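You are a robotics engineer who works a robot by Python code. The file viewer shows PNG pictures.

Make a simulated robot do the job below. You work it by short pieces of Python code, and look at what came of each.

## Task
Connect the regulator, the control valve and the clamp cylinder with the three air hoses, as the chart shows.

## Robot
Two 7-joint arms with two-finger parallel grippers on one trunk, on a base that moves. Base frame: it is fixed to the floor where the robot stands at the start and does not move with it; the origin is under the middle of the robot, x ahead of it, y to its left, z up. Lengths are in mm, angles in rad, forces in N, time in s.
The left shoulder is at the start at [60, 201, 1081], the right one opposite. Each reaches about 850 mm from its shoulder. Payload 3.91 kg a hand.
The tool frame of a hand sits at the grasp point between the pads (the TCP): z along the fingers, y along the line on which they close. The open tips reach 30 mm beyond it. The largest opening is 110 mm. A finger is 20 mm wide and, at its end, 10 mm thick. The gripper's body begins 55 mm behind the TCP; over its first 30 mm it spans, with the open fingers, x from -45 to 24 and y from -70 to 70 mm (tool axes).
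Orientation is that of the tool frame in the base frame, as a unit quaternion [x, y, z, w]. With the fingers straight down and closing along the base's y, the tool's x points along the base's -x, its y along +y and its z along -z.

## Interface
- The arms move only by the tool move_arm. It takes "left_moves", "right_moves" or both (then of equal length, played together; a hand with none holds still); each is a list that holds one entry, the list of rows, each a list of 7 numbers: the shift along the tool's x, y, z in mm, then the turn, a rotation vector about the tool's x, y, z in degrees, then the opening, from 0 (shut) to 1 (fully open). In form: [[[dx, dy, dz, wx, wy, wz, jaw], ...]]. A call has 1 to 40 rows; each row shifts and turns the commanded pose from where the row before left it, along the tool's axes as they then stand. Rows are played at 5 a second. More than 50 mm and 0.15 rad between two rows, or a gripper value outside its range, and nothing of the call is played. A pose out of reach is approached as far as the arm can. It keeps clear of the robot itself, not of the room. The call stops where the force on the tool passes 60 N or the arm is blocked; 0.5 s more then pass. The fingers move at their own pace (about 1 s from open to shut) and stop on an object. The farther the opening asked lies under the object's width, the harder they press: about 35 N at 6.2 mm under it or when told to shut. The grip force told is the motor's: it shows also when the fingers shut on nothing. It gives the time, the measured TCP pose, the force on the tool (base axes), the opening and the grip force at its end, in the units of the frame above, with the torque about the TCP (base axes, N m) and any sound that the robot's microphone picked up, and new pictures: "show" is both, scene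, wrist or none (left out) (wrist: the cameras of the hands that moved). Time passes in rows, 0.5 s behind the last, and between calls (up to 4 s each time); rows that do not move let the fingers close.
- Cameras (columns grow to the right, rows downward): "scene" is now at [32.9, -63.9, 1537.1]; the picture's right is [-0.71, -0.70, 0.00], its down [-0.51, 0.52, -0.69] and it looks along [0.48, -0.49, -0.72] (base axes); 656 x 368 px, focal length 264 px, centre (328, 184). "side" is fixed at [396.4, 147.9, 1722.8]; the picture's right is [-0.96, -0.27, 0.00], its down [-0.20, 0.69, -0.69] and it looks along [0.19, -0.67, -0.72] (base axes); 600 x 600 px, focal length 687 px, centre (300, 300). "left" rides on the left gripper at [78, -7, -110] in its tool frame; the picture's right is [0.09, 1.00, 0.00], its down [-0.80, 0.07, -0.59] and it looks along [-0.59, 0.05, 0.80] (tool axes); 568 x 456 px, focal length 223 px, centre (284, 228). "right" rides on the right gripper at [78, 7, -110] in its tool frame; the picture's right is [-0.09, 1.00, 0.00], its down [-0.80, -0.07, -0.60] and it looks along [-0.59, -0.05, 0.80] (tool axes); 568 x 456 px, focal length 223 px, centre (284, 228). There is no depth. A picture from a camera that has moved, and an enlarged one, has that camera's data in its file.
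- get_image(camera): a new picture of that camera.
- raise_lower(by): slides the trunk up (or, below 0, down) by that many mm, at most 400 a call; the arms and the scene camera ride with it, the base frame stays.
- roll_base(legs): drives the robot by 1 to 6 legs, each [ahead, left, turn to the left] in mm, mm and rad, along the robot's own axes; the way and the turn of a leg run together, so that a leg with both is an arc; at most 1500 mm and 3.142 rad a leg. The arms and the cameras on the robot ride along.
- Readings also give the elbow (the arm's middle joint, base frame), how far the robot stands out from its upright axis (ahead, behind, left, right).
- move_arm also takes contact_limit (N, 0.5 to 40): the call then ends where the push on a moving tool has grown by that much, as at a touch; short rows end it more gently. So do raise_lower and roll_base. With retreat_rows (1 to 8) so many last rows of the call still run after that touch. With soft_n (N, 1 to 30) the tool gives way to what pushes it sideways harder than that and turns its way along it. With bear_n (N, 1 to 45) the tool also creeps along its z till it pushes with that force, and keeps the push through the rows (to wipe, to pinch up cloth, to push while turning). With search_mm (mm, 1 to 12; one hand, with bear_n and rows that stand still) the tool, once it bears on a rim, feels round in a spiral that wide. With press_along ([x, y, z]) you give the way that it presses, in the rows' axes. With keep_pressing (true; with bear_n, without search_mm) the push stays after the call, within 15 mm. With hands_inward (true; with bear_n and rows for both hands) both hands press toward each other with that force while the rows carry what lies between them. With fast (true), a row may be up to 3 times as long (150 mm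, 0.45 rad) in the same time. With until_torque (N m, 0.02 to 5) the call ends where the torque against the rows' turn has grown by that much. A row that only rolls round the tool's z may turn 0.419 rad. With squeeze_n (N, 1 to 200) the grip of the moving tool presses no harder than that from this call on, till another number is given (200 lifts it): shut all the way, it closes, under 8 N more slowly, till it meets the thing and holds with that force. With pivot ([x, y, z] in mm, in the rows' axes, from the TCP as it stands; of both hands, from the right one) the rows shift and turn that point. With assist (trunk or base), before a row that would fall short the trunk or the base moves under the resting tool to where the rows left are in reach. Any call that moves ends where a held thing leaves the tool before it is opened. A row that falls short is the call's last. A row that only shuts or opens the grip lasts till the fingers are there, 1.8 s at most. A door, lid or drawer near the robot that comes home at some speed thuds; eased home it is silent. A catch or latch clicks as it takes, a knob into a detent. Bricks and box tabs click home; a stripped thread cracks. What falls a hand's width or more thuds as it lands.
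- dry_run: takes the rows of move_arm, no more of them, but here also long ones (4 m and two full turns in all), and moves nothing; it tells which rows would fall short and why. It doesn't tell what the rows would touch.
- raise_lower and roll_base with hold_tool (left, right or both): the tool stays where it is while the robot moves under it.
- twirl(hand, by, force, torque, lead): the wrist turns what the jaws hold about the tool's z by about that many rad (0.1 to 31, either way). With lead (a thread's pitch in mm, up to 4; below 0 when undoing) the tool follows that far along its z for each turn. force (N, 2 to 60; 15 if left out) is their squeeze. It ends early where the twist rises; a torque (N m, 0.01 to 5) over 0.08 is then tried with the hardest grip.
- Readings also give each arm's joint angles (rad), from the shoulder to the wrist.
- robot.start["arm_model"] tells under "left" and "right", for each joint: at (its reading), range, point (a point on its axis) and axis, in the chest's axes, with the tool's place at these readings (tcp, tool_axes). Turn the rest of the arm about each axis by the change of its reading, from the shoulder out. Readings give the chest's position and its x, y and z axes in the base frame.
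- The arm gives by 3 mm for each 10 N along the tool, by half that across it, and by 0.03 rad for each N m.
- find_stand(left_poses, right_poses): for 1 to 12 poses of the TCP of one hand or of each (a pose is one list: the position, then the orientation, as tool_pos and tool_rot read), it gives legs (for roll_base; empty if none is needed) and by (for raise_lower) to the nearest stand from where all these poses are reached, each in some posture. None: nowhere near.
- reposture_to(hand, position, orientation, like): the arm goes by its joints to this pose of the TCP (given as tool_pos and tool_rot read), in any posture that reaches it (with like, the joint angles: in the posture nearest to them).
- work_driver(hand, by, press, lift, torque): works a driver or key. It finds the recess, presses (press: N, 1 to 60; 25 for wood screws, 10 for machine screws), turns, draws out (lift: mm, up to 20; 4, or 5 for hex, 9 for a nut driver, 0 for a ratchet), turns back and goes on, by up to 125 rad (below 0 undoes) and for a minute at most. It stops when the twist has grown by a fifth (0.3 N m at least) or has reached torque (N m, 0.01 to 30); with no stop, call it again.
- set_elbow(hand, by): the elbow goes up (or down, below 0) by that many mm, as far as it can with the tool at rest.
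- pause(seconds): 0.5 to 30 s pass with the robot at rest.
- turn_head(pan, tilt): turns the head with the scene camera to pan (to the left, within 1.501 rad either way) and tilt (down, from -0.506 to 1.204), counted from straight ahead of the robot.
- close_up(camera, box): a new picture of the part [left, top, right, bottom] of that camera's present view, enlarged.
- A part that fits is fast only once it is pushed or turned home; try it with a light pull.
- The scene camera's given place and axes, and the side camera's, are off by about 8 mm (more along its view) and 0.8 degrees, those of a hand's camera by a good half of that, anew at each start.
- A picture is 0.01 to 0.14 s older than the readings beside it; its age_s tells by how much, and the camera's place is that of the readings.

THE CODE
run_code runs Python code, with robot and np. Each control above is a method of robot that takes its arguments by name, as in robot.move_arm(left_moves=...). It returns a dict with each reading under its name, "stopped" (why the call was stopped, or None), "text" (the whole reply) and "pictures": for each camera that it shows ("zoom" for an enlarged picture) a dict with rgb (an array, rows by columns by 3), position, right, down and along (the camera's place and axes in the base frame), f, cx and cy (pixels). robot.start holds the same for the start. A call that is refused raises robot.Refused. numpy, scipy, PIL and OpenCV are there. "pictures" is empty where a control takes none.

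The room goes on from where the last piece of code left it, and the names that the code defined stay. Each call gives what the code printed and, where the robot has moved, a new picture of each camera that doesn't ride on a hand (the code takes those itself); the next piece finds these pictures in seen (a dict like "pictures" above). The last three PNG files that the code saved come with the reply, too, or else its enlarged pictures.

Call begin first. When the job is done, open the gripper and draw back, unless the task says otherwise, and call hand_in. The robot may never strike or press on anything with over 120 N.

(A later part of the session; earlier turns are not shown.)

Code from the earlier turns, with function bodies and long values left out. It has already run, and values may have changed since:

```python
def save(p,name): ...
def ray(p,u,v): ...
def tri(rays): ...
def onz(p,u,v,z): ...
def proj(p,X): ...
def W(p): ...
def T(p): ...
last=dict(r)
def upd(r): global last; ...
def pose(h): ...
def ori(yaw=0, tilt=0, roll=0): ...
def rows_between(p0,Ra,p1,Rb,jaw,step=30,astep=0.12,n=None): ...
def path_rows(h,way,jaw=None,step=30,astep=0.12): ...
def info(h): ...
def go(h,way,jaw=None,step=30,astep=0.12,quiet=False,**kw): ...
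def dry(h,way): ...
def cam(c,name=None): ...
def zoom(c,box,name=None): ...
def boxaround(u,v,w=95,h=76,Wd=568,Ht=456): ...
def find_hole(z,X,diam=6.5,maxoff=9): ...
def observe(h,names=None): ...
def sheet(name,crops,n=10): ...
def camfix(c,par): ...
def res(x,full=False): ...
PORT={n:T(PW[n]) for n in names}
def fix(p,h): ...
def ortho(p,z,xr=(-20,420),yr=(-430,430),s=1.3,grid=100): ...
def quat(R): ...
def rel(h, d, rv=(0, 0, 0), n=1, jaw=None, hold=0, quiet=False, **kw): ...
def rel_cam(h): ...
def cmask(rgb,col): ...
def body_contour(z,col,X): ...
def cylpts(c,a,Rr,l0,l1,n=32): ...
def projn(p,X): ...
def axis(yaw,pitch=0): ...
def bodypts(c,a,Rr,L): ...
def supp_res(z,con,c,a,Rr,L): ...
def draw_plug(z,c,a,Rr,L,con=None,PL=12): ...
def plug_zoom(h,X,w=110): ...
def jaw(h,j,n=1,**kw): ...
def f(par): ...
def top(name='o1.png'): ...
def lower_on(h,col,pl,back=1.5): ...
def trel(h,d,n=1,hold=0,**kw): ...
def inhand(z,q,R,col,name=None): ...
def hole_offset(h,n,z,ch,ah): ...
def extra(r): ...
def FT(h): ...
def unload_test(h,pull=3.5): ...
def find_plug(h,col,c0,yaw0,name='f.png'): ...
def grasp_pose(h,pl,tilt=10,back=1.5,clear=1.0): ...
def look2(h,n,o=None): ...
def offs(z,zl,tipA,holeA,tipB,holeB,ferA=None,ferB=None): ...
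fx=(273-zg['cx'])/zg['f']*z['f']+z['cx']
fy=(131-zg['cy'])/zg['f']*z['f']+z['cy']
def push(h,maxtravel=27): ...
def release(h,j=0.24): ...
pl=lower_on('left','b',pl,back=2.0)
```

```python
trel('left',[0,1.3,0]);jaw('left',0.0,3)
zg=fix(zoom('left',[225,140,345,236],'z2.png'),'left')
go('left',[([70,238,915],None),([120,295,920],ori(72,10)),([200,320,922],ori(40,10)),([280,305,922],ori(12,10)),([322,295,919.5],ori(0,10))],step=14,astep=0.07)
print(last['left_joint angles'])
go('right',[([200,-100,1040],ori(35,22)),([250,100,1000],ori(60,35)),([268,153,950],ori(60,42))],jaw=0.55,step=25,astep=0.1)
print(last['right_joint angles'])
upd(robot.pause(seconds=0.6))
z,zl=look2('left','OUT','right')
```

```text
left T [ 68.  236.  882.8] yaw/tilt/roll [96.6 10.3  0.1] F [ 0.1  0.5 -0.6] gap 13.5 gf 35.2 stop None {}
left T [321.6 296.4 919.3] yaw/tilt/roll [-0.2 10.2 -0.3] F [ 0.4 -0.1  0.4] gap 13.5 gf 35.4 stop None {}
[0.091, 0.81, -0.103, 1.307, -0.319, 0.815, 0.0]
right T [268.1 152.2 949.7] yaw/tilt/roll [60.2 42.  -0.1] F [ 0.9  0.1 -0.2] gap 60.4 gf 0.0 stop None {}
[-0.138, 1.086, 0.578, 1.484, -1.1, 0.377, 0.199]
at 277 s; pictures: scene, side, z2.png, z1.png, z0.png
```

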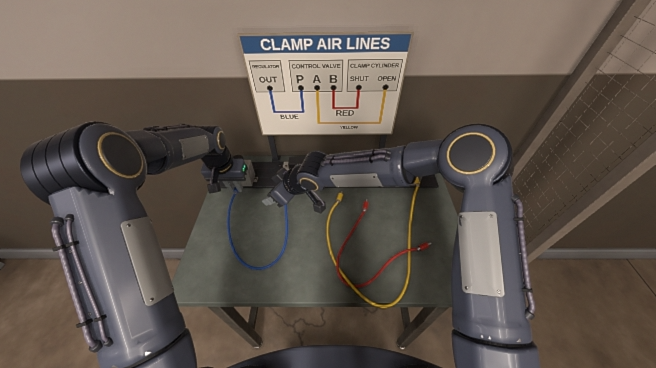

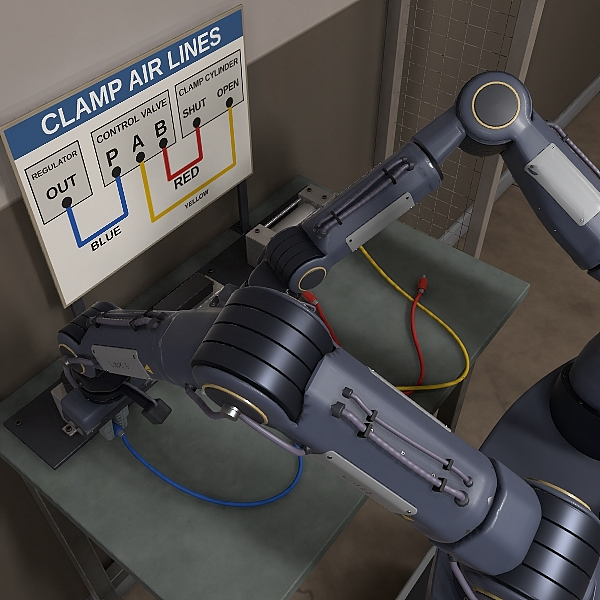

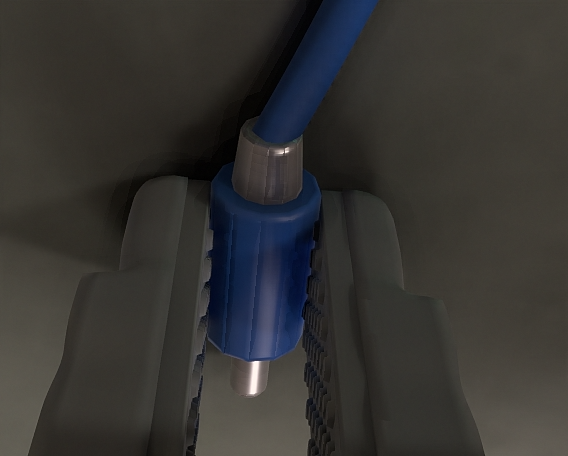

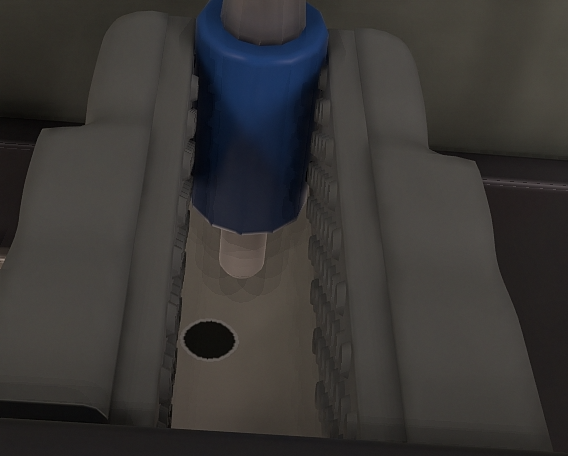

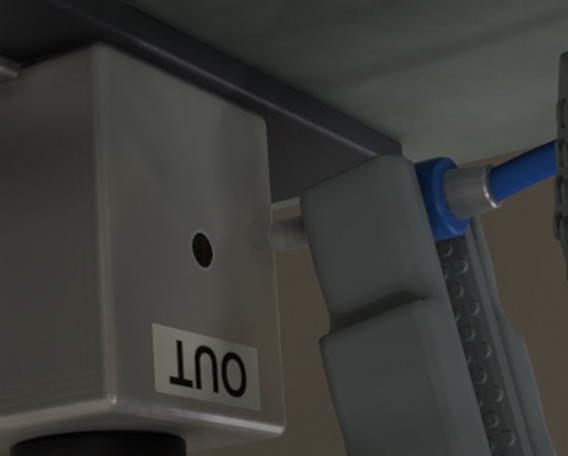

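```python
d=offs(z,zl,(241.5,264),(209.5,339.5),(273,236),(202.5,250),(fx,fy),(493,186))
rel('left',d-[4,0,0],n=4,hold=2)
z,zl=look2('left','OUT','right')
```

```text
hole [368.5 293.2 897.9] [0.4, 0.4] tip [353.8 296.7 897.2] [0.2, 0.2] diff [14.64, -3.46, 0.74]
axis [47.1  0.2 -0.3] [0.2, 0.2] [ 0.3 -0.3]
left T [331.4 292.8 920.8] yaw/tilt/roll [-0.1 10.2 -0.2] F [ 0.5 -0.5 -0.1] gap 13.5 gf 35.0 stop None {}
at 278 s; pictures: scene, side, z1.png, z0.png
```

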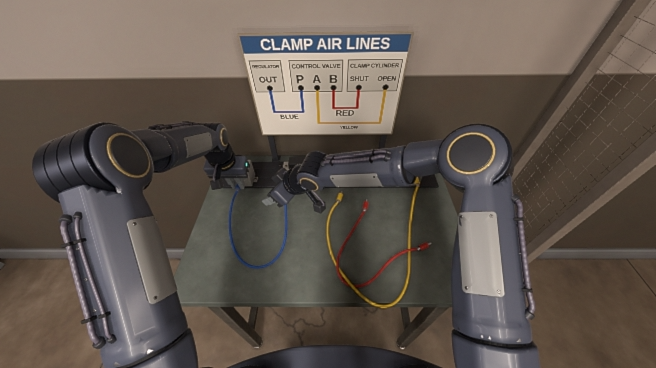

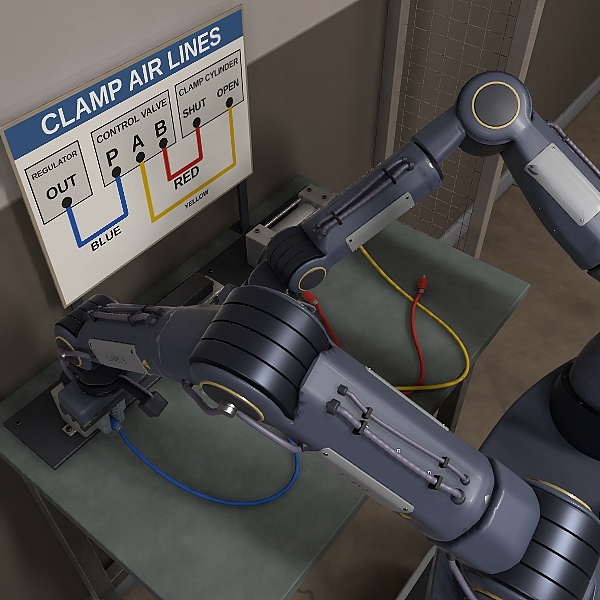

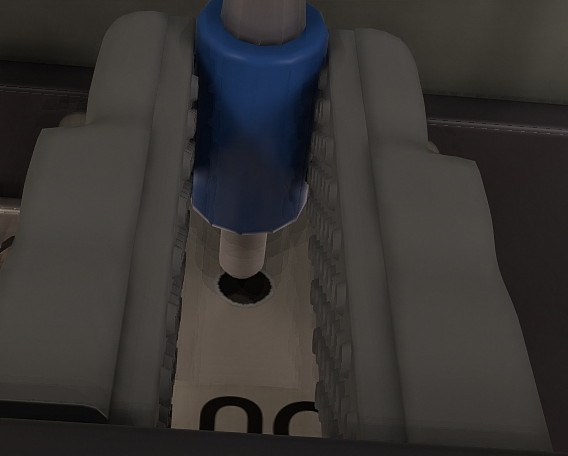

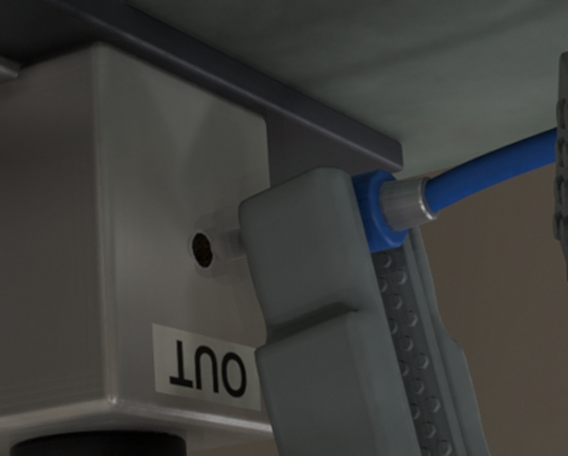

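```python
rel('left',[0,0.6,0],hold=1,quiet=True)
sn=push('left')
z,zl=look2('left','OUT','right')
```

```text
left T [333.8 291.7 920.1] yaw/tilt/roll [-0.1 10.2 -0.2] F [ 0.8 -1.  -0.3] gap 13.5 gf 35.2 stop None {}
left T [334.3 292.1 920.4] yaw/tilt/roll [-0.1 10.2 -0.2] F [-0.8 -0.6 -0.9] gap 13.5 gf 35.4 stop None {}
left T [335.8 292.9 921. ] yaw/tilt/roll [-0.1 10.2 -0.2] F [-0.3  0.8 -0.3] gap 13.5 gf 34.8 stop None {}
left T [337.9 293.  919.7] yaw/tilt/roll [-0.1 10.2 -0.2] F [-0.5 -0.5 -0.3] gap 13.5 gf 34.8 stop None {}
left T [338.8 293.1 919.6] yaw/tilt/roll [-0.1 10.1 -0.2] F [-2.4 -0.3 -1.1] gap 13.5 gf 35.2 stop None {}
left T [339.7 293.5 920.4] yaw/tilt/roll [-0.1 10.  -0.2] F [-5.   1.2  1.3] gap 13.5 gf 35.3 stop None {}
left T [341.3 292.8 919.5] yaw/tilt/roll [-0.1 10.1 -0.2] F [-3.   0.8 -0.4] gap 13.5 gf 35.2 stop None {}
left T [341.9 292.8 919.5] yaw/tilt/roll [-0.1 10.  -0.2] F [-4.6 -0.1 -0.9] gap 13.5 gf 34.8 stop None {}
left T [342.3 292.2 920.9] yaw/tilt/roll [-0.1  9.8 -0.3] F [-7.1  1.3  1.6] gap 13.5 gf 34.5 stop None {}
left T [343.  292.9 921.3] yaw/tilt/roll [-0.2  9.6 -0.4] F [-9.5  0.4  2.3] gap 13.5 gf 35.6 stop None {}
left T [344.2 292.4 921.4] yaw/tilt/roll [-0.2  9.4 -0.3] F [-11.8   1.2   2. ] gap 13.5 gf 34.7 stop None {}
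left T [347.  293.8 921.6] yaw/tilt/roll [-0.2  9.6 -0.4] F [-9.8 -0.7  2.5] gap 13.5 gf 35.3 stop None {}
left T [349.5 292.9 921.2] yaw/tilt/roll [-0.2  9.6 -0.4] F [-10.    1.    2.5] gap 13.5 gf 35.4 stop None {'heard': 'snap'}
left T [348.1 292.8 920.3] yaw/tilt/roll [-0.2  9.4 -0.3] F [-11.9   0.4   1.9] gap 13.5 gf 34.6 stop None {}
left T [348.1 292.8 920.4] yaw/tilt/roll [ 0.   9.3 -0.4] F [-15.9   0.6   1.8] gap 13.5 gf 35.3 stop None {}
left T [348.2 292.8 920.4] yaw/tilt/roll [-0.1  9.2 -0.4] F [-18.1   0.3   3.7] gap 13.5 gf 34.8 stop None {}
travel 24.0 snap True
at 293 s; pictures: scene, side, z1.png, z0.png
```

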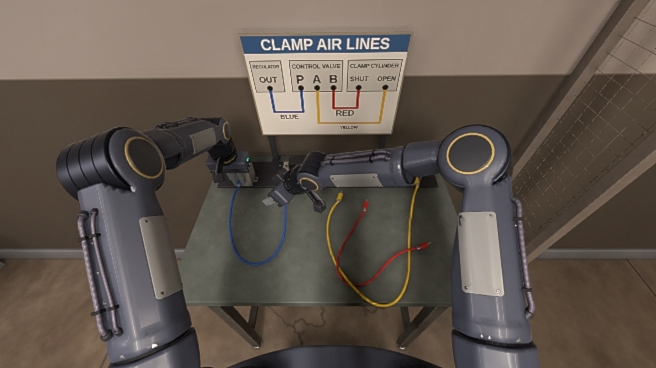

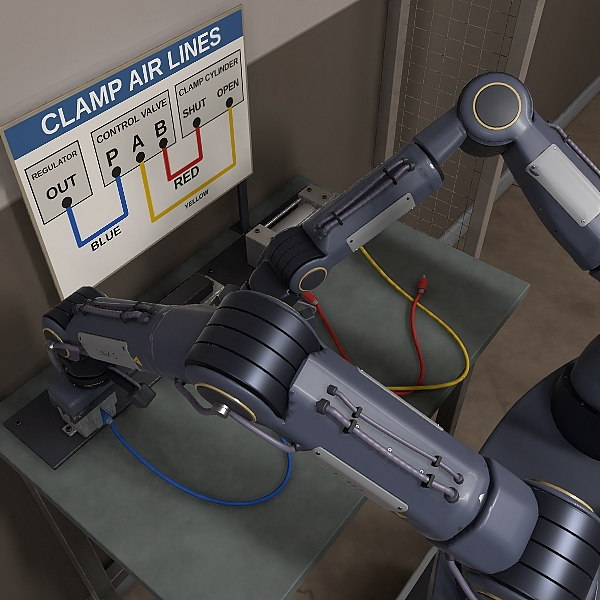

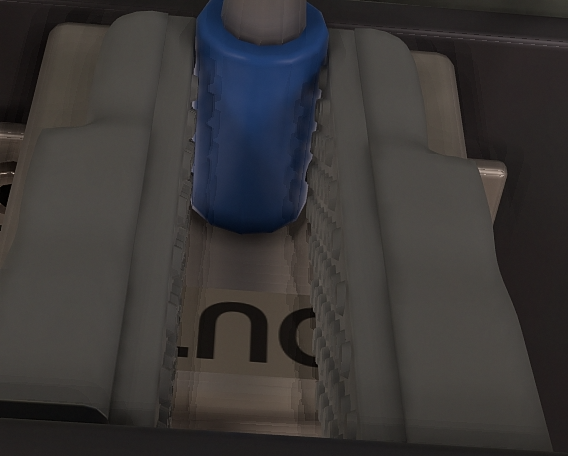

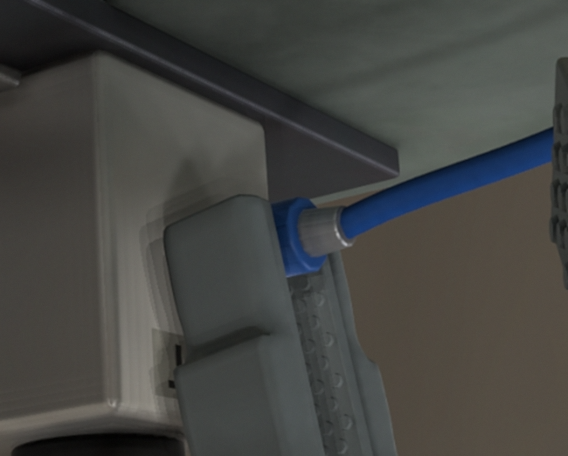

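```python
unload_test('left')
release('left')
zl=plug_zoom('right',W(PORT['OUT']-[18,0,0]),w=80);save(zl,'z0.png')
go('left',[([200,360,1040],ori(0,10))],jaw=0.29)
go('right',[([255,60,1010],ori(45,22)),([270,-100,990],ori(0,10)),([283,-107,925],ori(-12,10))],jaw=0.29)
print(last['left_joint angles'],last['right_joint angles'])
upd(robot.pause(seconds=0.5))
pl=find_plug('right','r',[290,-109],-13)
```

```text
left T [348.1 292.8 920.3] yaw/tilt/roll [ 0.1  9.5 -0.3] F [-14.6   0.7   1.7] gap 13.5 gf 35.3 stop None {}
left T [348.  292.7 920.2] yaw/tilt/roll [-0.1  9.7 -0.3] F [-8.7  0.2  0.7] gap 13.5 gf 34.9 stop None {}
left T [347.8 292.8 920.1] yaw/tilt/roll [-0.1 10.  -0.3] F [-2.5  0.8 -0.7] gap 13.5 gf 34.3 stop None {}
left T [347.7 292.7 920. ] yaw/tilt/roll [ 0.  10.2 -0.3] F [-0.2  2.1 -2.1] gap 13.5 gf 35.0 stop None {}
left T [347.8 292.6 919.9] yaw/tilt/roll [ 0.  10.2 -0.2] F [ 2.4  2.8 -3.2] gap 13.5 gf 34.7 stop None {}
left T [347.6 292.7 919.9] yaw/tilt/roll [ 0.  10.4 -0.3] F [ 5.1  2.4 -2.7] gap 13.5 gf 34.9 stop None {}
left T [347.8 292.6 920. ] yaw/tilt/roll [-0.1 10.3 -0.2] F [-0.1  1.9 -1.6] gap 13.5 gf 34.9 stop None {}
left T [350.3 291.7 919.7] yaw/tilt/roll [-0.1 10.2 -0.2] F [ 0.  -0.6 -0.4] gap 26.7 gf 0.0 stop None {}
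left T [338.8 292.6 981.4] yaw/tilt/roll [-0.1 10.3 -0.3] F [1.  0.3 0.3] gap 26.7 gf 0.0 stop None {}
left T [ 198.6  360.1 1038.3] yaw/tilt/roll [-0.1 10.3 -0.3] F [ 0.6  0.  -0.2] gap 31.8 gf 0.0 stop None {}
right T [ 281.3 -107.6  924.3] yaw/tilt/roll [-12.3   9.8  -0.1] F [ 0.2 -0.1  0.1] gap 31.4 gf 0.1 stop None {}
[0.145, 0.321, -0.122, 1.635, -0.309, 0.941, -0.143] [-0.058, 0.867, 0.278, 1.489, -0.834, 0.911, 0.99]
plug [285.86, -107.8, -12.83, 7.44, 26.65] 0.21
at 308 s; pictures: scene, side, z1.png, z0.png, f.png
```

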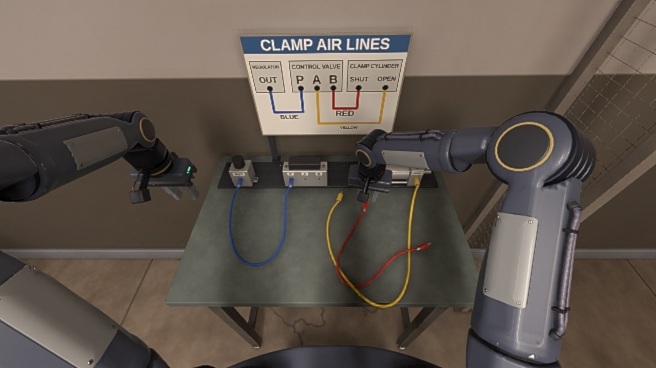

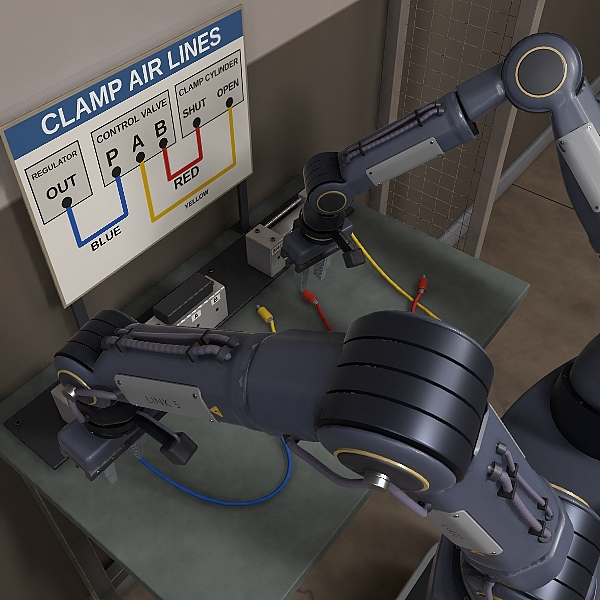

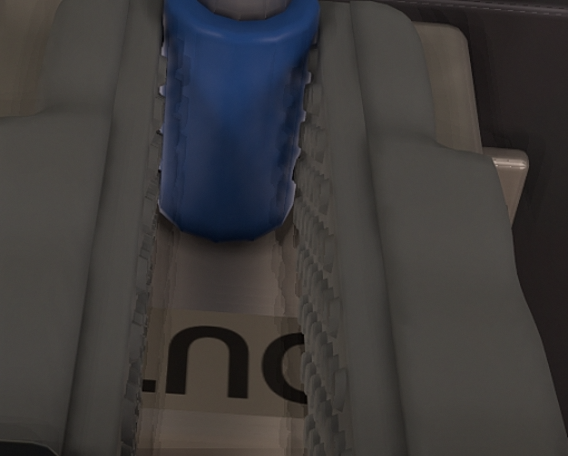

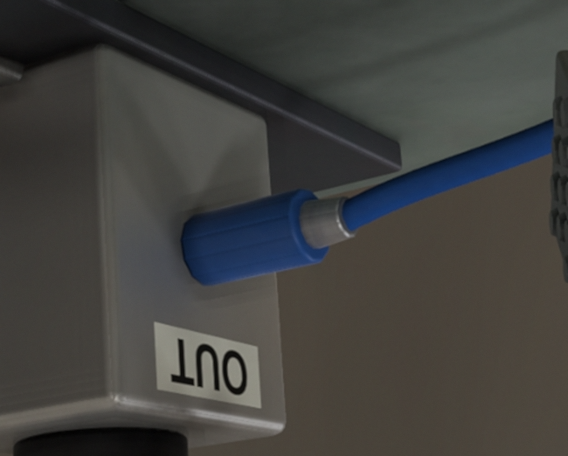

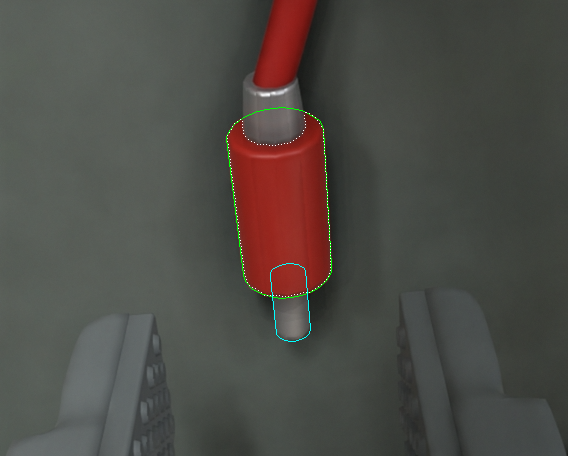

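```python
pl=lower_on('right','r',pl,back=2.5)
z=zoom('right',[225,140,345,236],'z0.png')
```

```text
plug [287.16, -108.44, -12.83, 7.44, 26.64] 0.25
right T [ 281.5 -106.6  880.6] yaw/tilt/roll [-12.7  10.2  -0.2] F [-0.1  0.5 -0.1] gap 31.4 gf 0.0 stop stopped in row 12 (right hand): the force on the tool changed by as much as was asked; the commanded pose now lies on the row's line, as far along as the tool got {}
right T [ 281.5 -106.8  880.7] yaw/tilt/roll [-12.8  10.2  -0.2] F [ 0.4 -0.   0. ] gap 31.4 gf 0.0 stop None {}
at 314 s; pictures: scene, side, f.png, z0.png
```

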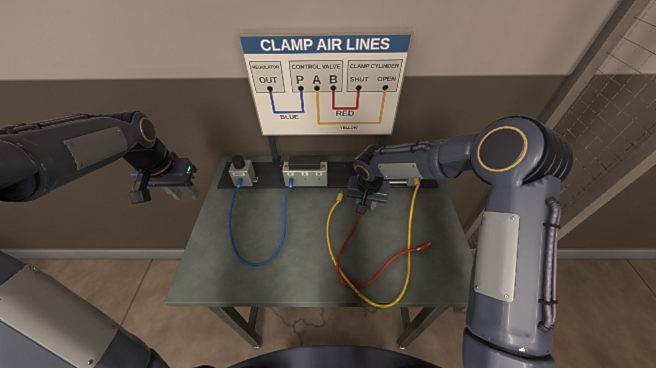

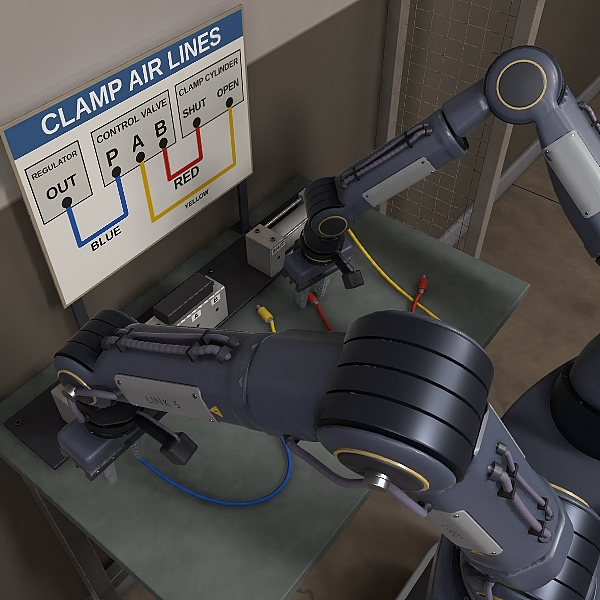

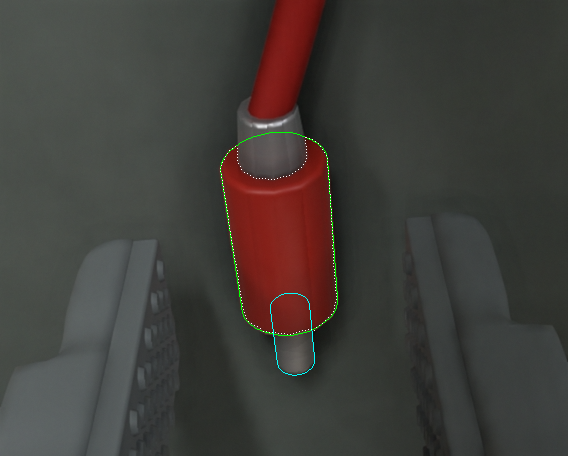

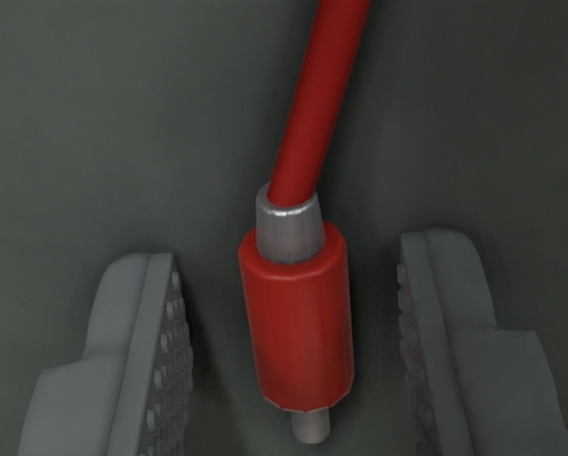

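```python
trel('right',[0,0.5,0]);jaw('right',0.0,3)
zg=fix(zoom('right',[225,140,345,236],'z2.png'),'right')
go('right',[([280,-106,925],None),([280,-60,975],ori(-5,10)),([295,38,965],ori(0,10)),([321,38.3,919.5],ori(0,10))],step=14,astep=0.07)
print(last['right_joint angles'])
go('left',[([240,240,1020],ori(-40,28)),([270,180,952],ori(-62,42))],jaw=0.55,step=25,astep=0.1)
print(last['left_joint angles'])
upd(robot.pause(seconds=0.6))
z,zl=look2('right','B','left')
```

```text
right T [ 281.3 -108.2  880.9] yaw/tilt/roll [-12.7   9.9  -0. ] F [0.1 0.1 0.3] gap 13.4 gf 34.8 stop None {}
right T [322.2  40.7 920. ] yaw/tilt/roll [ 0.2 10.1 -0.1] F [-0.   0.6 -0.8] gap 13.3 gf 35.2 stop None {}
[-0.293, 1.164, 0.321, 1.065, -0.806, 1.072, 0.846]
left T [269.9 180.1 953. ] yaw/tilt/roll [-62.   42.    0.4] F [-0.9 -0.4 -0.8] gap 60.7 gf 0.0 stop None {}
[0.553, 0.709, 0.506, 1.667, 0.082, 0.565, -1.417]
at 323 s; pictures: scene, side, z2.png, z1.png, z0.png
```

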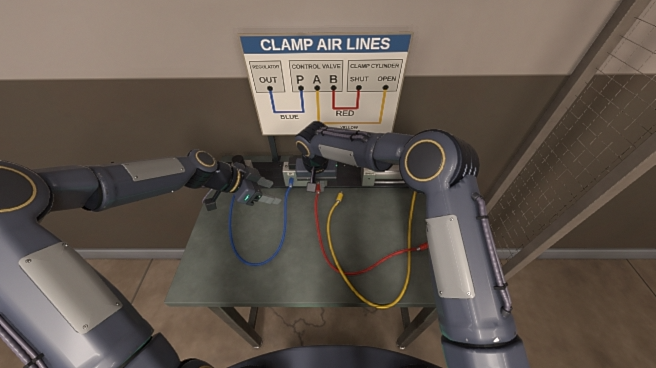

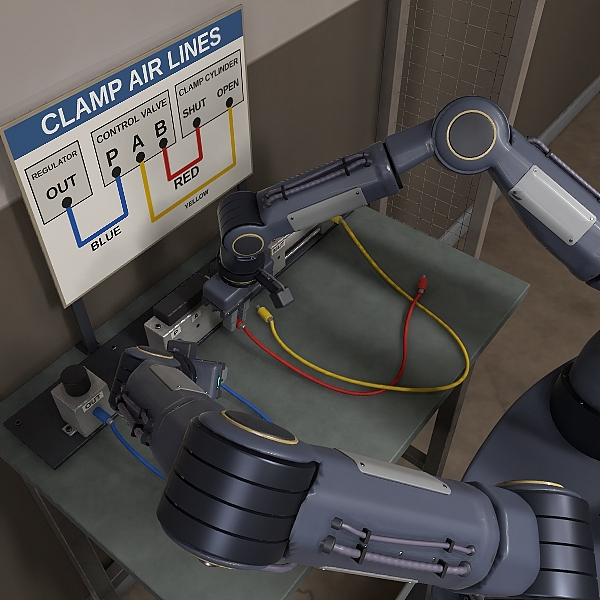

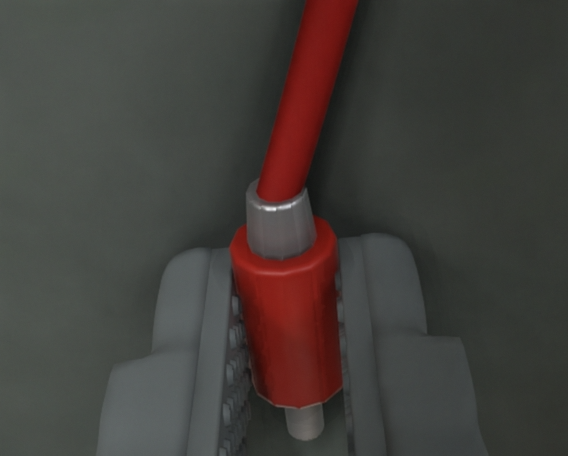

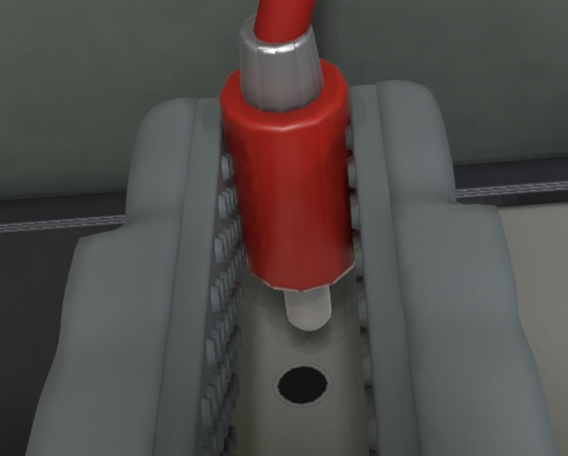

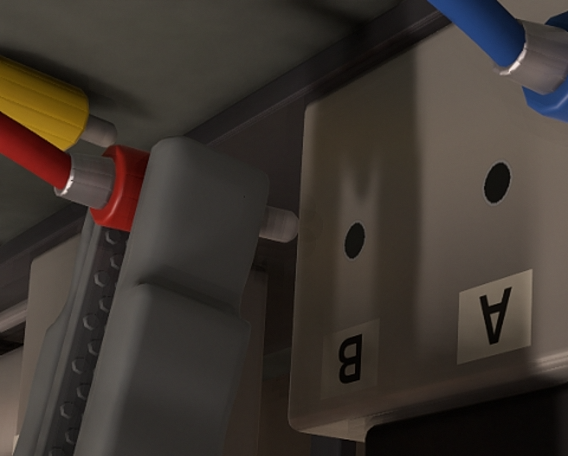

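```python
d=offs(z,zl,(309,316.5),(302.5,385),(294,227),(354.5,240.5),(275,30),(65,174))
rel('right',d-[4,0,0],n=4,hold=2)
z,zl=look2('right','B','left')
```

```text
hole [366.5  38.6 897.5] [0.8, 0.8] tip [351.3  40.7 898.4] [0.7, 0.7] diff [15.24, -2.15, -0.88]
axis [46.7  0.1 -0.3] [0.8, 0.8] [ 0.1 -0.3]
right T [332.4  38.3 920.2] yaw/tilt/roll [ 0.2 10.1 -0.1] F [0.  0.2 0.5] gap 13.3 gf 35.8 stop None {}
at 325 s; pictures: scene, side, z1.png, z0.png
```

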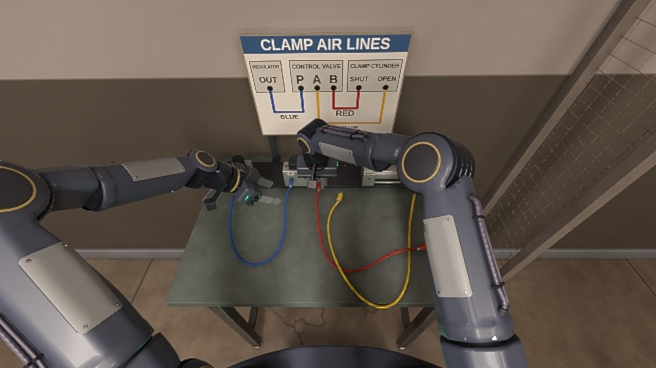

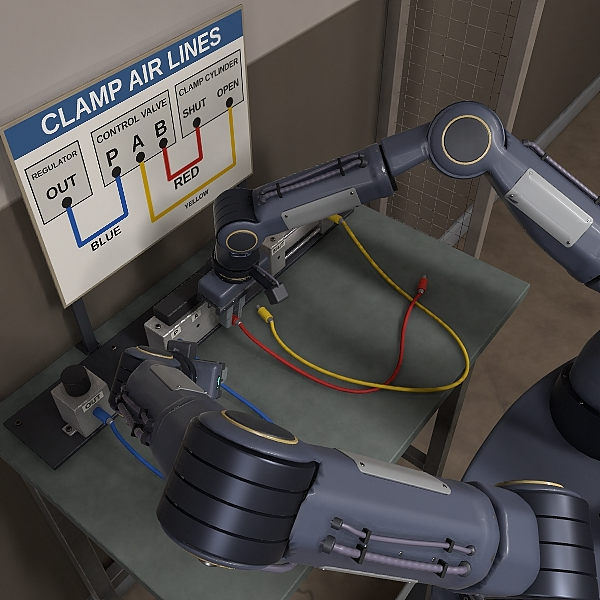

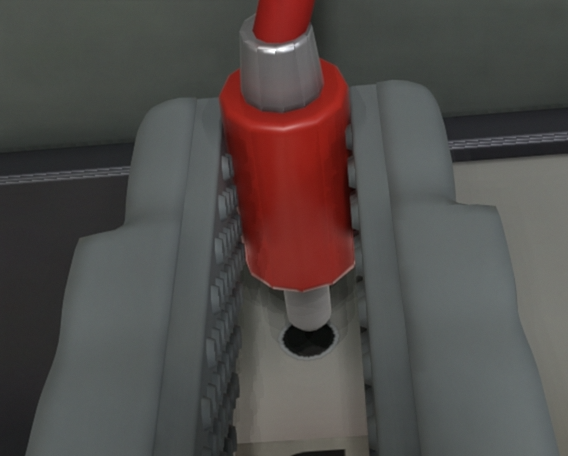

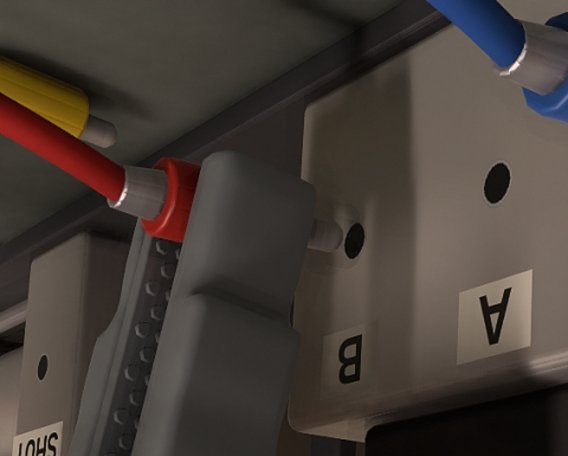

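```python
rel('right',[0,-0.3,0],hold=1,quiet=True)
sn=push('right')
z,zl=look2('right','B','left')
```

```text
right T [333.4  38.2 920.9] yaw/tilt/roll [ 0.2 10.1 -0.1] F [-0.1  0.1 -0.7] gap 13.3 gf 34.9 stop None {}
right T [335.9  37.4 920.1] yaw/tilt/roll [ 0.2 10.1 -0.1] F [-0.5 -0.7 -0.4] gap 13.3 gf 34.4 stop None {}
right T [337.2  38.  920.9] yaw/tilt/roll [ 0.2 10.1 -0.1] F [-1.1 -0.1 -0.6] gap 13.3 gf 34.6 stop None {}
right T [339.   37.9 918.6] yaw/tilt/roll [ 0.2 10.1 -0.1] F [ 0.2  0.5 -1.1] gap 13.3 gf 34.5 stop None {}
right T [340.3  38.  920.6] yaw/tilt/roll [ 0.2 10.  -0.1] F [-1.6  1.  -0.2] gap 13.3 gf 34.9 stop None {}
right T [340.3  38.6 919.9] yaw/tilt/roll [ 0.2  9.8 -0.1] F [-3.1 -0.3 -0.1] gap 13.3 gf 34.8 stop None {}
right T [342.2  38.4 918.6] yaw/tilt/roll [ 0.2  9.8 -0.1] F [-3.9 -0.6 -0.5] gap 13.3 gf 35.0 stop None {}
right T [343.5  37.6 918.5] yaw/tilt/roll [ 0.2  9.8 -0.1] F [-4.1  0.4  0.9] gap 13.3 gf 35.1 stop None {}
right T [344.   37.6 918.6] yaw/tilt/roll [ 0.1  9.7 -0.2] F [-5.9 -0.1  0.7] gap 13.3 gf 35.3 stop None {}
right T [345.5  38.2 920. ] yaw/tilt/roll [ 0.   9.6 -0.2] F [-8.8 -1.1  1. ] gap 13.3 gf 35.2 stop None {}
right T [345.9  38.3 920. ] yaw/tilt/roll [ 0.   9.5 -0.2] F [-10.1  -1.1   0.5] gap 13.3 gf 34.8 stop None {}
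right T [346.5  37.9 920.4] yaw/tilt/roll [ 0.   9.5 -0.2] F [-12.7  -2.3   2.8] gap 13.3 gf 35.0 stop None {}
right T [349.6  38.7 920.6] yaw/tilt/roll [ 0.2  9.5 -0.1] F [-9.9  0.6  1.1] gap 13.3 gf 35.3 stop None {'heard': 'snap'}
right T [349.8  37.7 919.2] yaw/tilt/roll [ 0.   9.5 -0.2] F [-10.   -1.5   1.7] gap 13.3 gf 34.6 stop None {}
right T [349.9  37.7 919.3] yaw/tilt/roll [ 0.1  9.3 -0.3] F [-14.3  -2.2   2.4] gap 13.3 gf 34.9 stop None {}
right T [350.   37.8 919.3] yaw/tilt/roll [ 0.   9.1 -0.3] F [-17.7  -2.    2.6] gap 13.3 gf 35.2 stop None {}
right T [350.1  37.8 919.4] yaw/tilt/roll [ 0.   9.  -0.3] F [-21.   -2.8   2.3] gap 13.3 gf 35.3 stop None {}
travel 25.5 snap True
at 340 s; pictures: scene, side, z1.png, z0.png
```

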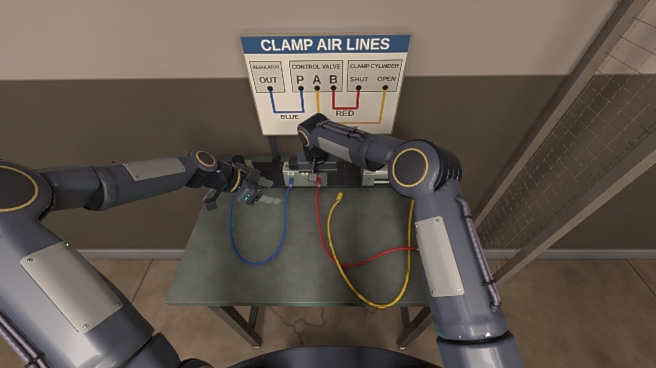

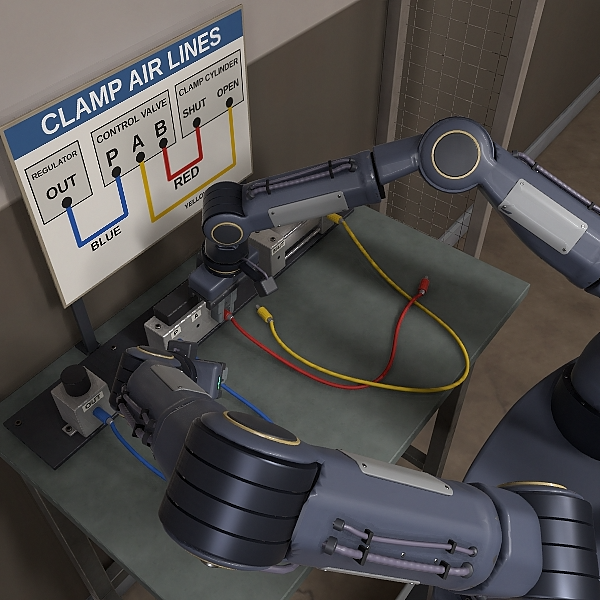

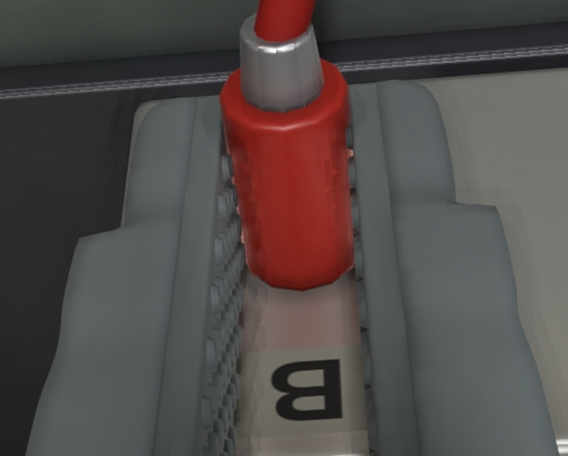

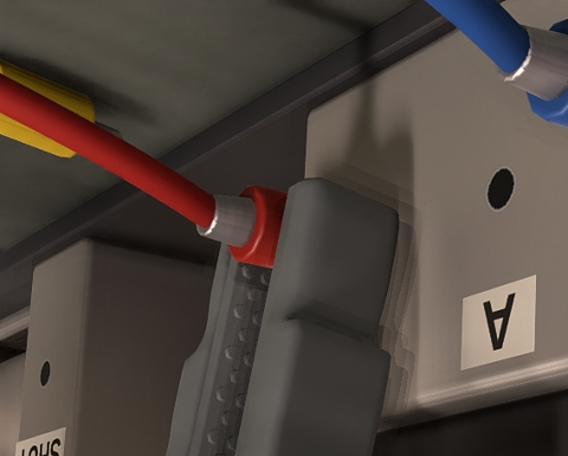

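```python
unload_test('right')
release('right')
zl=plug_zoom('left',W(PORT['B']-[18,0,0]),w=80);save(zl,'z0.png')
go('left',[([240,240,1020],ori(-40,28)),([190,340,1050],ori(-20,15))])
go('right',[([200,-330,1050],ori(0,10))],jaw=0.29)
zt=top()
```

```text
right T [350.   37.8 919.3] yaw/tilt/roll [ 0.2  9.3 -0.2] F [-16.1  -0.1   1.7] gap 13.3 gf 35.0 stop None {}
right T [349.9  37.7 919.2] yaw/tilt/roll [ 0.3  9.4 -0. ] F [-11.1   0.1   0.5] gap 13.3 gf 35.8 stop None {}
right T [349.7  37.7 919.1] yaw/tilt/roll [ 0.3  9.7 -0.1] F [-5.2  2.4 -0.1] gap 13.3 gf 35.2 stop None {}
right T [349.6  37.6 919. ] yaw/tilt/roll [ 0.3  9.9 -0. ] F [-3.1  2.4 -0.3] gap 13.3 gf 34.9 stop None {}
right T [349.6  37.6 919. ] yaw/tilt/roll [ 0.2 10.1 -0. ] F [-1.1  2.8 -0.6] gap 13.3 gf 35.0 stop None {}
right T [349.5  37.6 918.9] yaw/tilt/roll [ 0.2 10.3  0.1] F [ 1.3  2.7 -1.1] gap 13.3 gf 34.7 stop None {}
right T [349.4  37.6 918.9] yaw/tilt/roll [ 0.3 10.3  0.1] F [ 3.8  3.2 -1. ] gap 13.3 gf 35.3 stop None {}
right T [349.5  37.6 918.9] yaw/tilt/roll [ 0.3 10.   0.1] F [-1.   3.  -0.6] gap 13.3 gf 35.0 stop None {}
right T [350.6  37.1 920. ] yaw/tilt/roll [ 0.3 10.1 -0. ] F [-0.3  0.6  0.2] gap 26.2 gf 0.1 stop None {}
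right T [338.6  37.2 980.2] yaw/tilt/roll [ 0.3 10.   0.1] F [-0.4 -0.4 -1.3] gap 26.2 gf 0.0 stop None {}
left T [ 189.4  339.8 1049.9] yaw/tilt/roll [-20.   14.8  -0.2] F [-0.  -0.2 -0.3] gap 60.7 gf 0.2 stop None {}
right T [ 198.3 -330.6 1047.6] yaw/tilt/roll [-0.1 10.1  0.1] F [ 0.4 -0.1  0.3] gap 31.6 gf 0.0 stop None {}
at 356 s; pictures: scene, side, z1.png, z0.png, o1.png
```

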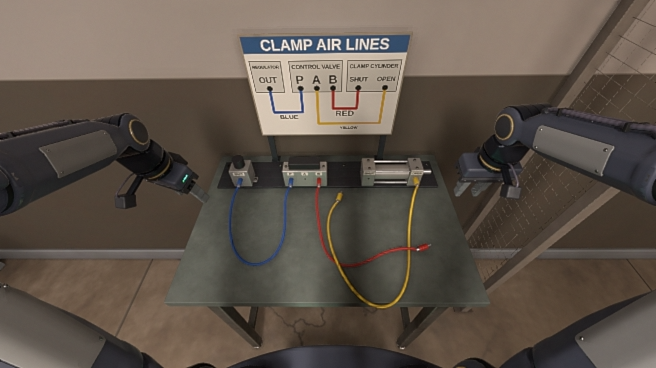

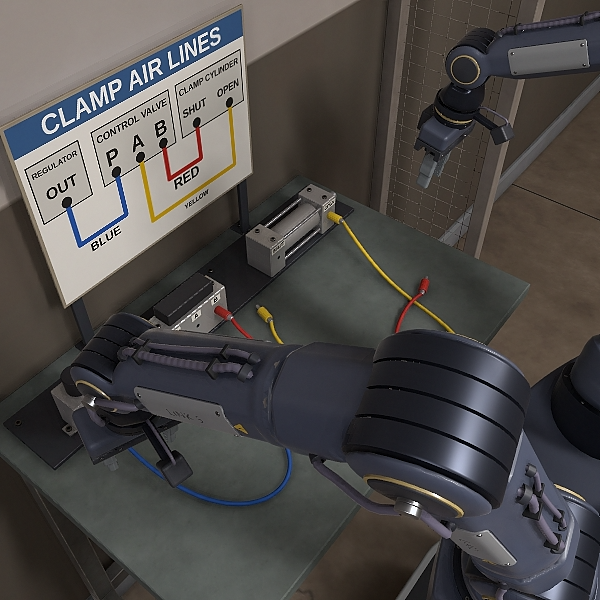

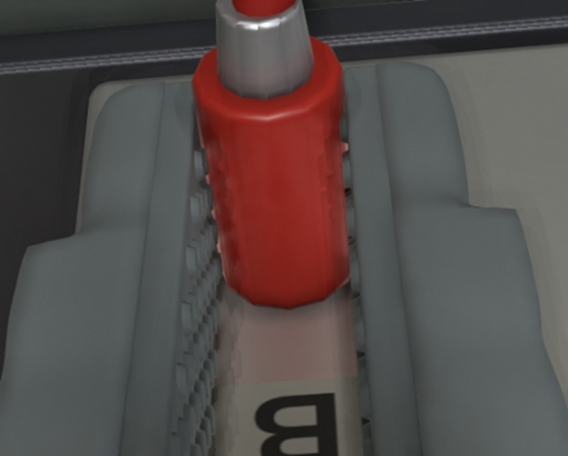

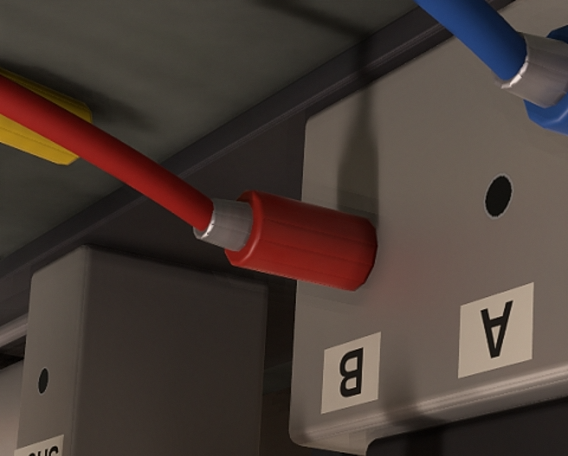

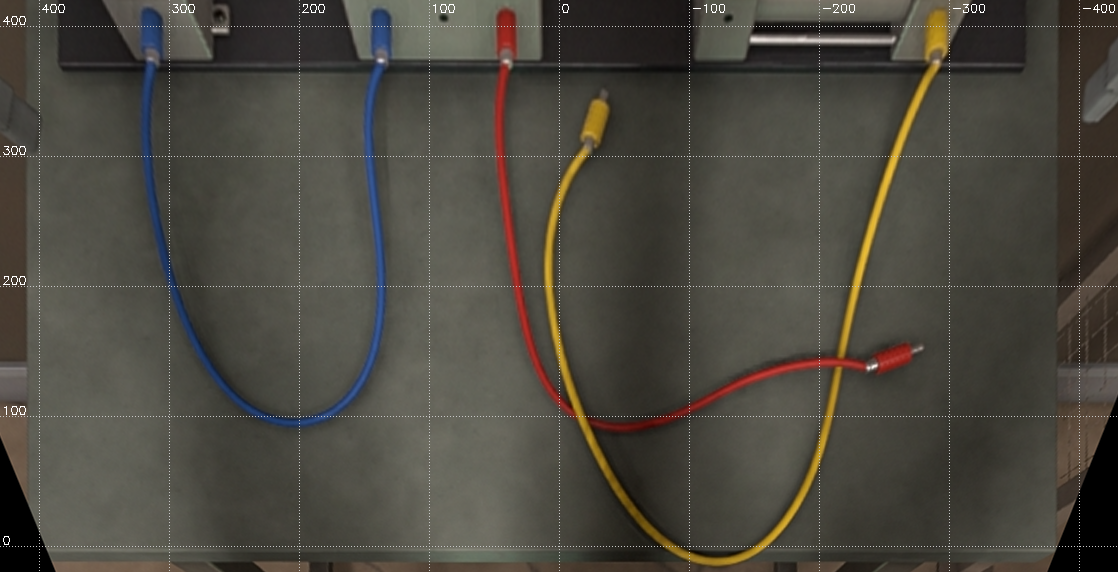

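```python
go('left',[([260,60,1010],ori(-14,10)),([312,-25,928],ori(-14,10))],jaw=0.29)
upd(robot.pause(seconds=0.5))
print(last['left_joint angles'])
pl=find_plug('left','y',[322,-27],-14)
pl=lower_on('left','y',pl,back=2.0)
z=zoom('left',[225,140,345,236],'z0.png')
```

```text
left T [311.9 -23.6 929. ] yaw/tilt/roll [-14.4  10.1   0.1] F [0.3 0.4 0.2] gap 31.6 gf 0.2 stop None {}
[-0.422, 1.058, -0.01, 1.178, -0.433, 0.913, 0.396]
plug [322.25, -28.85, -16.56, 7.48, 27.06] 0.23
plug [323.1, -27.8, -16.75, 7.47, 27.04] 0.23
left T [317.8 -24.4 881.2] yaw/tilt/roll [-16.9   9.9  -0. ] F [-0.3 -0.7  0.3] gap 31.6 gf 0.1 stop stopped in row 12 (left hand): the force on the tool changed by as much as was asked; the commanded pose now lies on the row's line, as far along as the tool got {}
left T [317.7 -24.5 881.3] yaw/tilt/roll [-16.9   9.9  -0. ] F [-0.5  0.3  0.4] gap 31.6 gf 0.1 stop None {}
at 366 s; pictures: scene, side, f.png, z0.png
```

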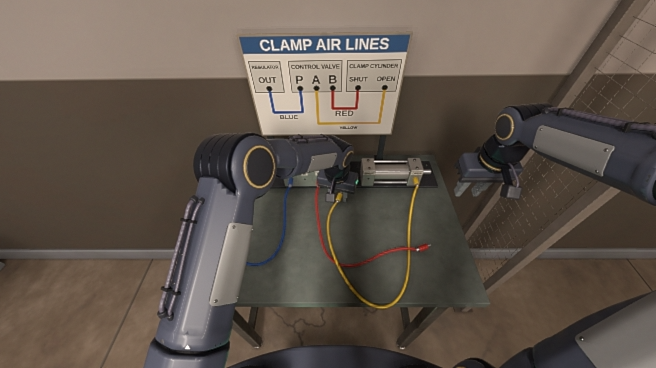

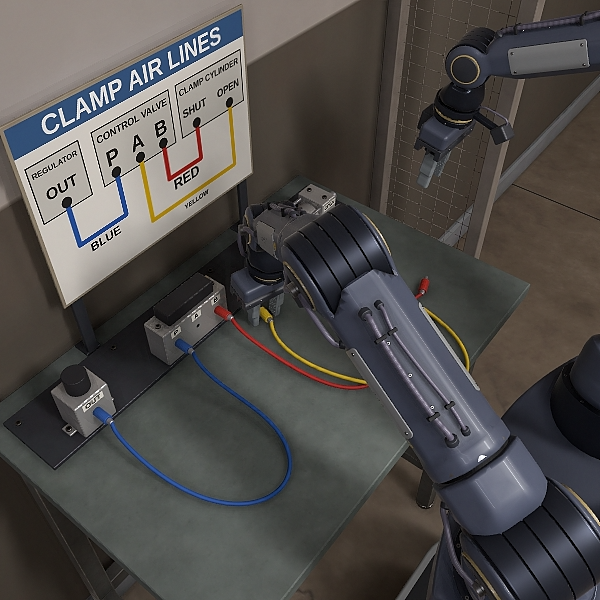

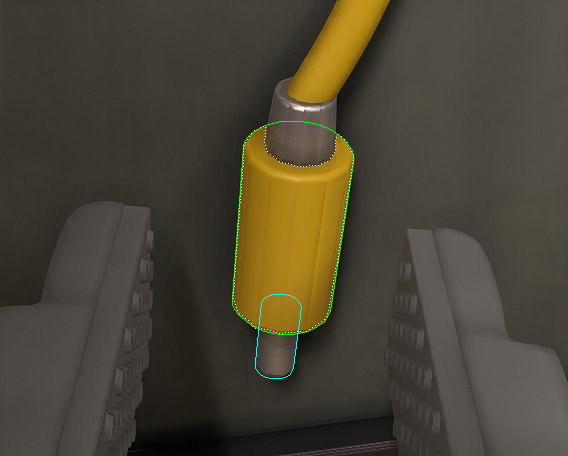

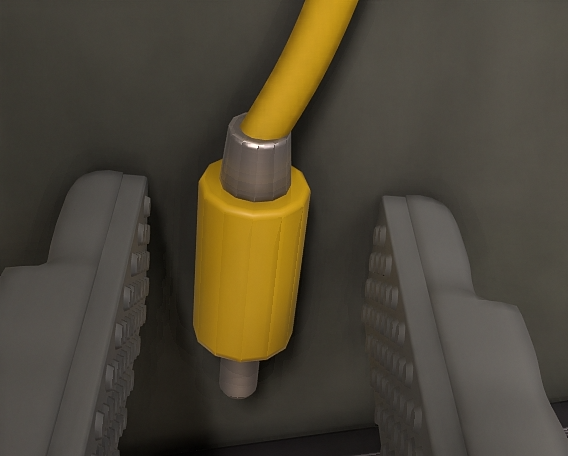

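```python
trel('left',[0.6,-1.3,0]);jaw('left',0.0,3)
go('left',[([314,-25,915],None),([305,-10,980],ori(-10,10)),([305,88,985],ori(0,10)),([321,83.2,920],ori(0,10))],step=14,astep=0.07)
print(last['left_joint angles'])
go('right',[([210,-170,1040],ori(35,25)),([268,-62,968],ori(60,36))],jaw=0.55,step=25,astep=0.1)
print(last['right_joint angles'])
upd(robot.pause(seconds=0.6))
z,zl=look2('left','A','right')
```

```text
left T [316.1 -27.  881.6] yaw/tilt/roll [-16.8   9.9  -0. ] F [-0.9  0.7  1. ] gap 13.4 gf 35.1 stop None {}
left T [320.6  83.7 919. ] yaw/tilt/roll [ 0.1 10.2  0.3] F [-1.   0.5 -0.7] gap 13.4 gf 34.6 stop None {}
[-0.304, 0.958, -0.11, 1.299, -0.4, 0.831, 0.469]
right T [267.8 -60.4 967.7] yaw/tilt/roll [59.9 35.8  0.1] F [ 0.6 -0.2 -0.6] gap 60.3 gf 0.1 stop None {}
[0.347, 0.796, 0.684, 1.702, -0.648, 0.51, -0.473]
at 376 s; pictures: scene, side, z1.png, z0.png
```

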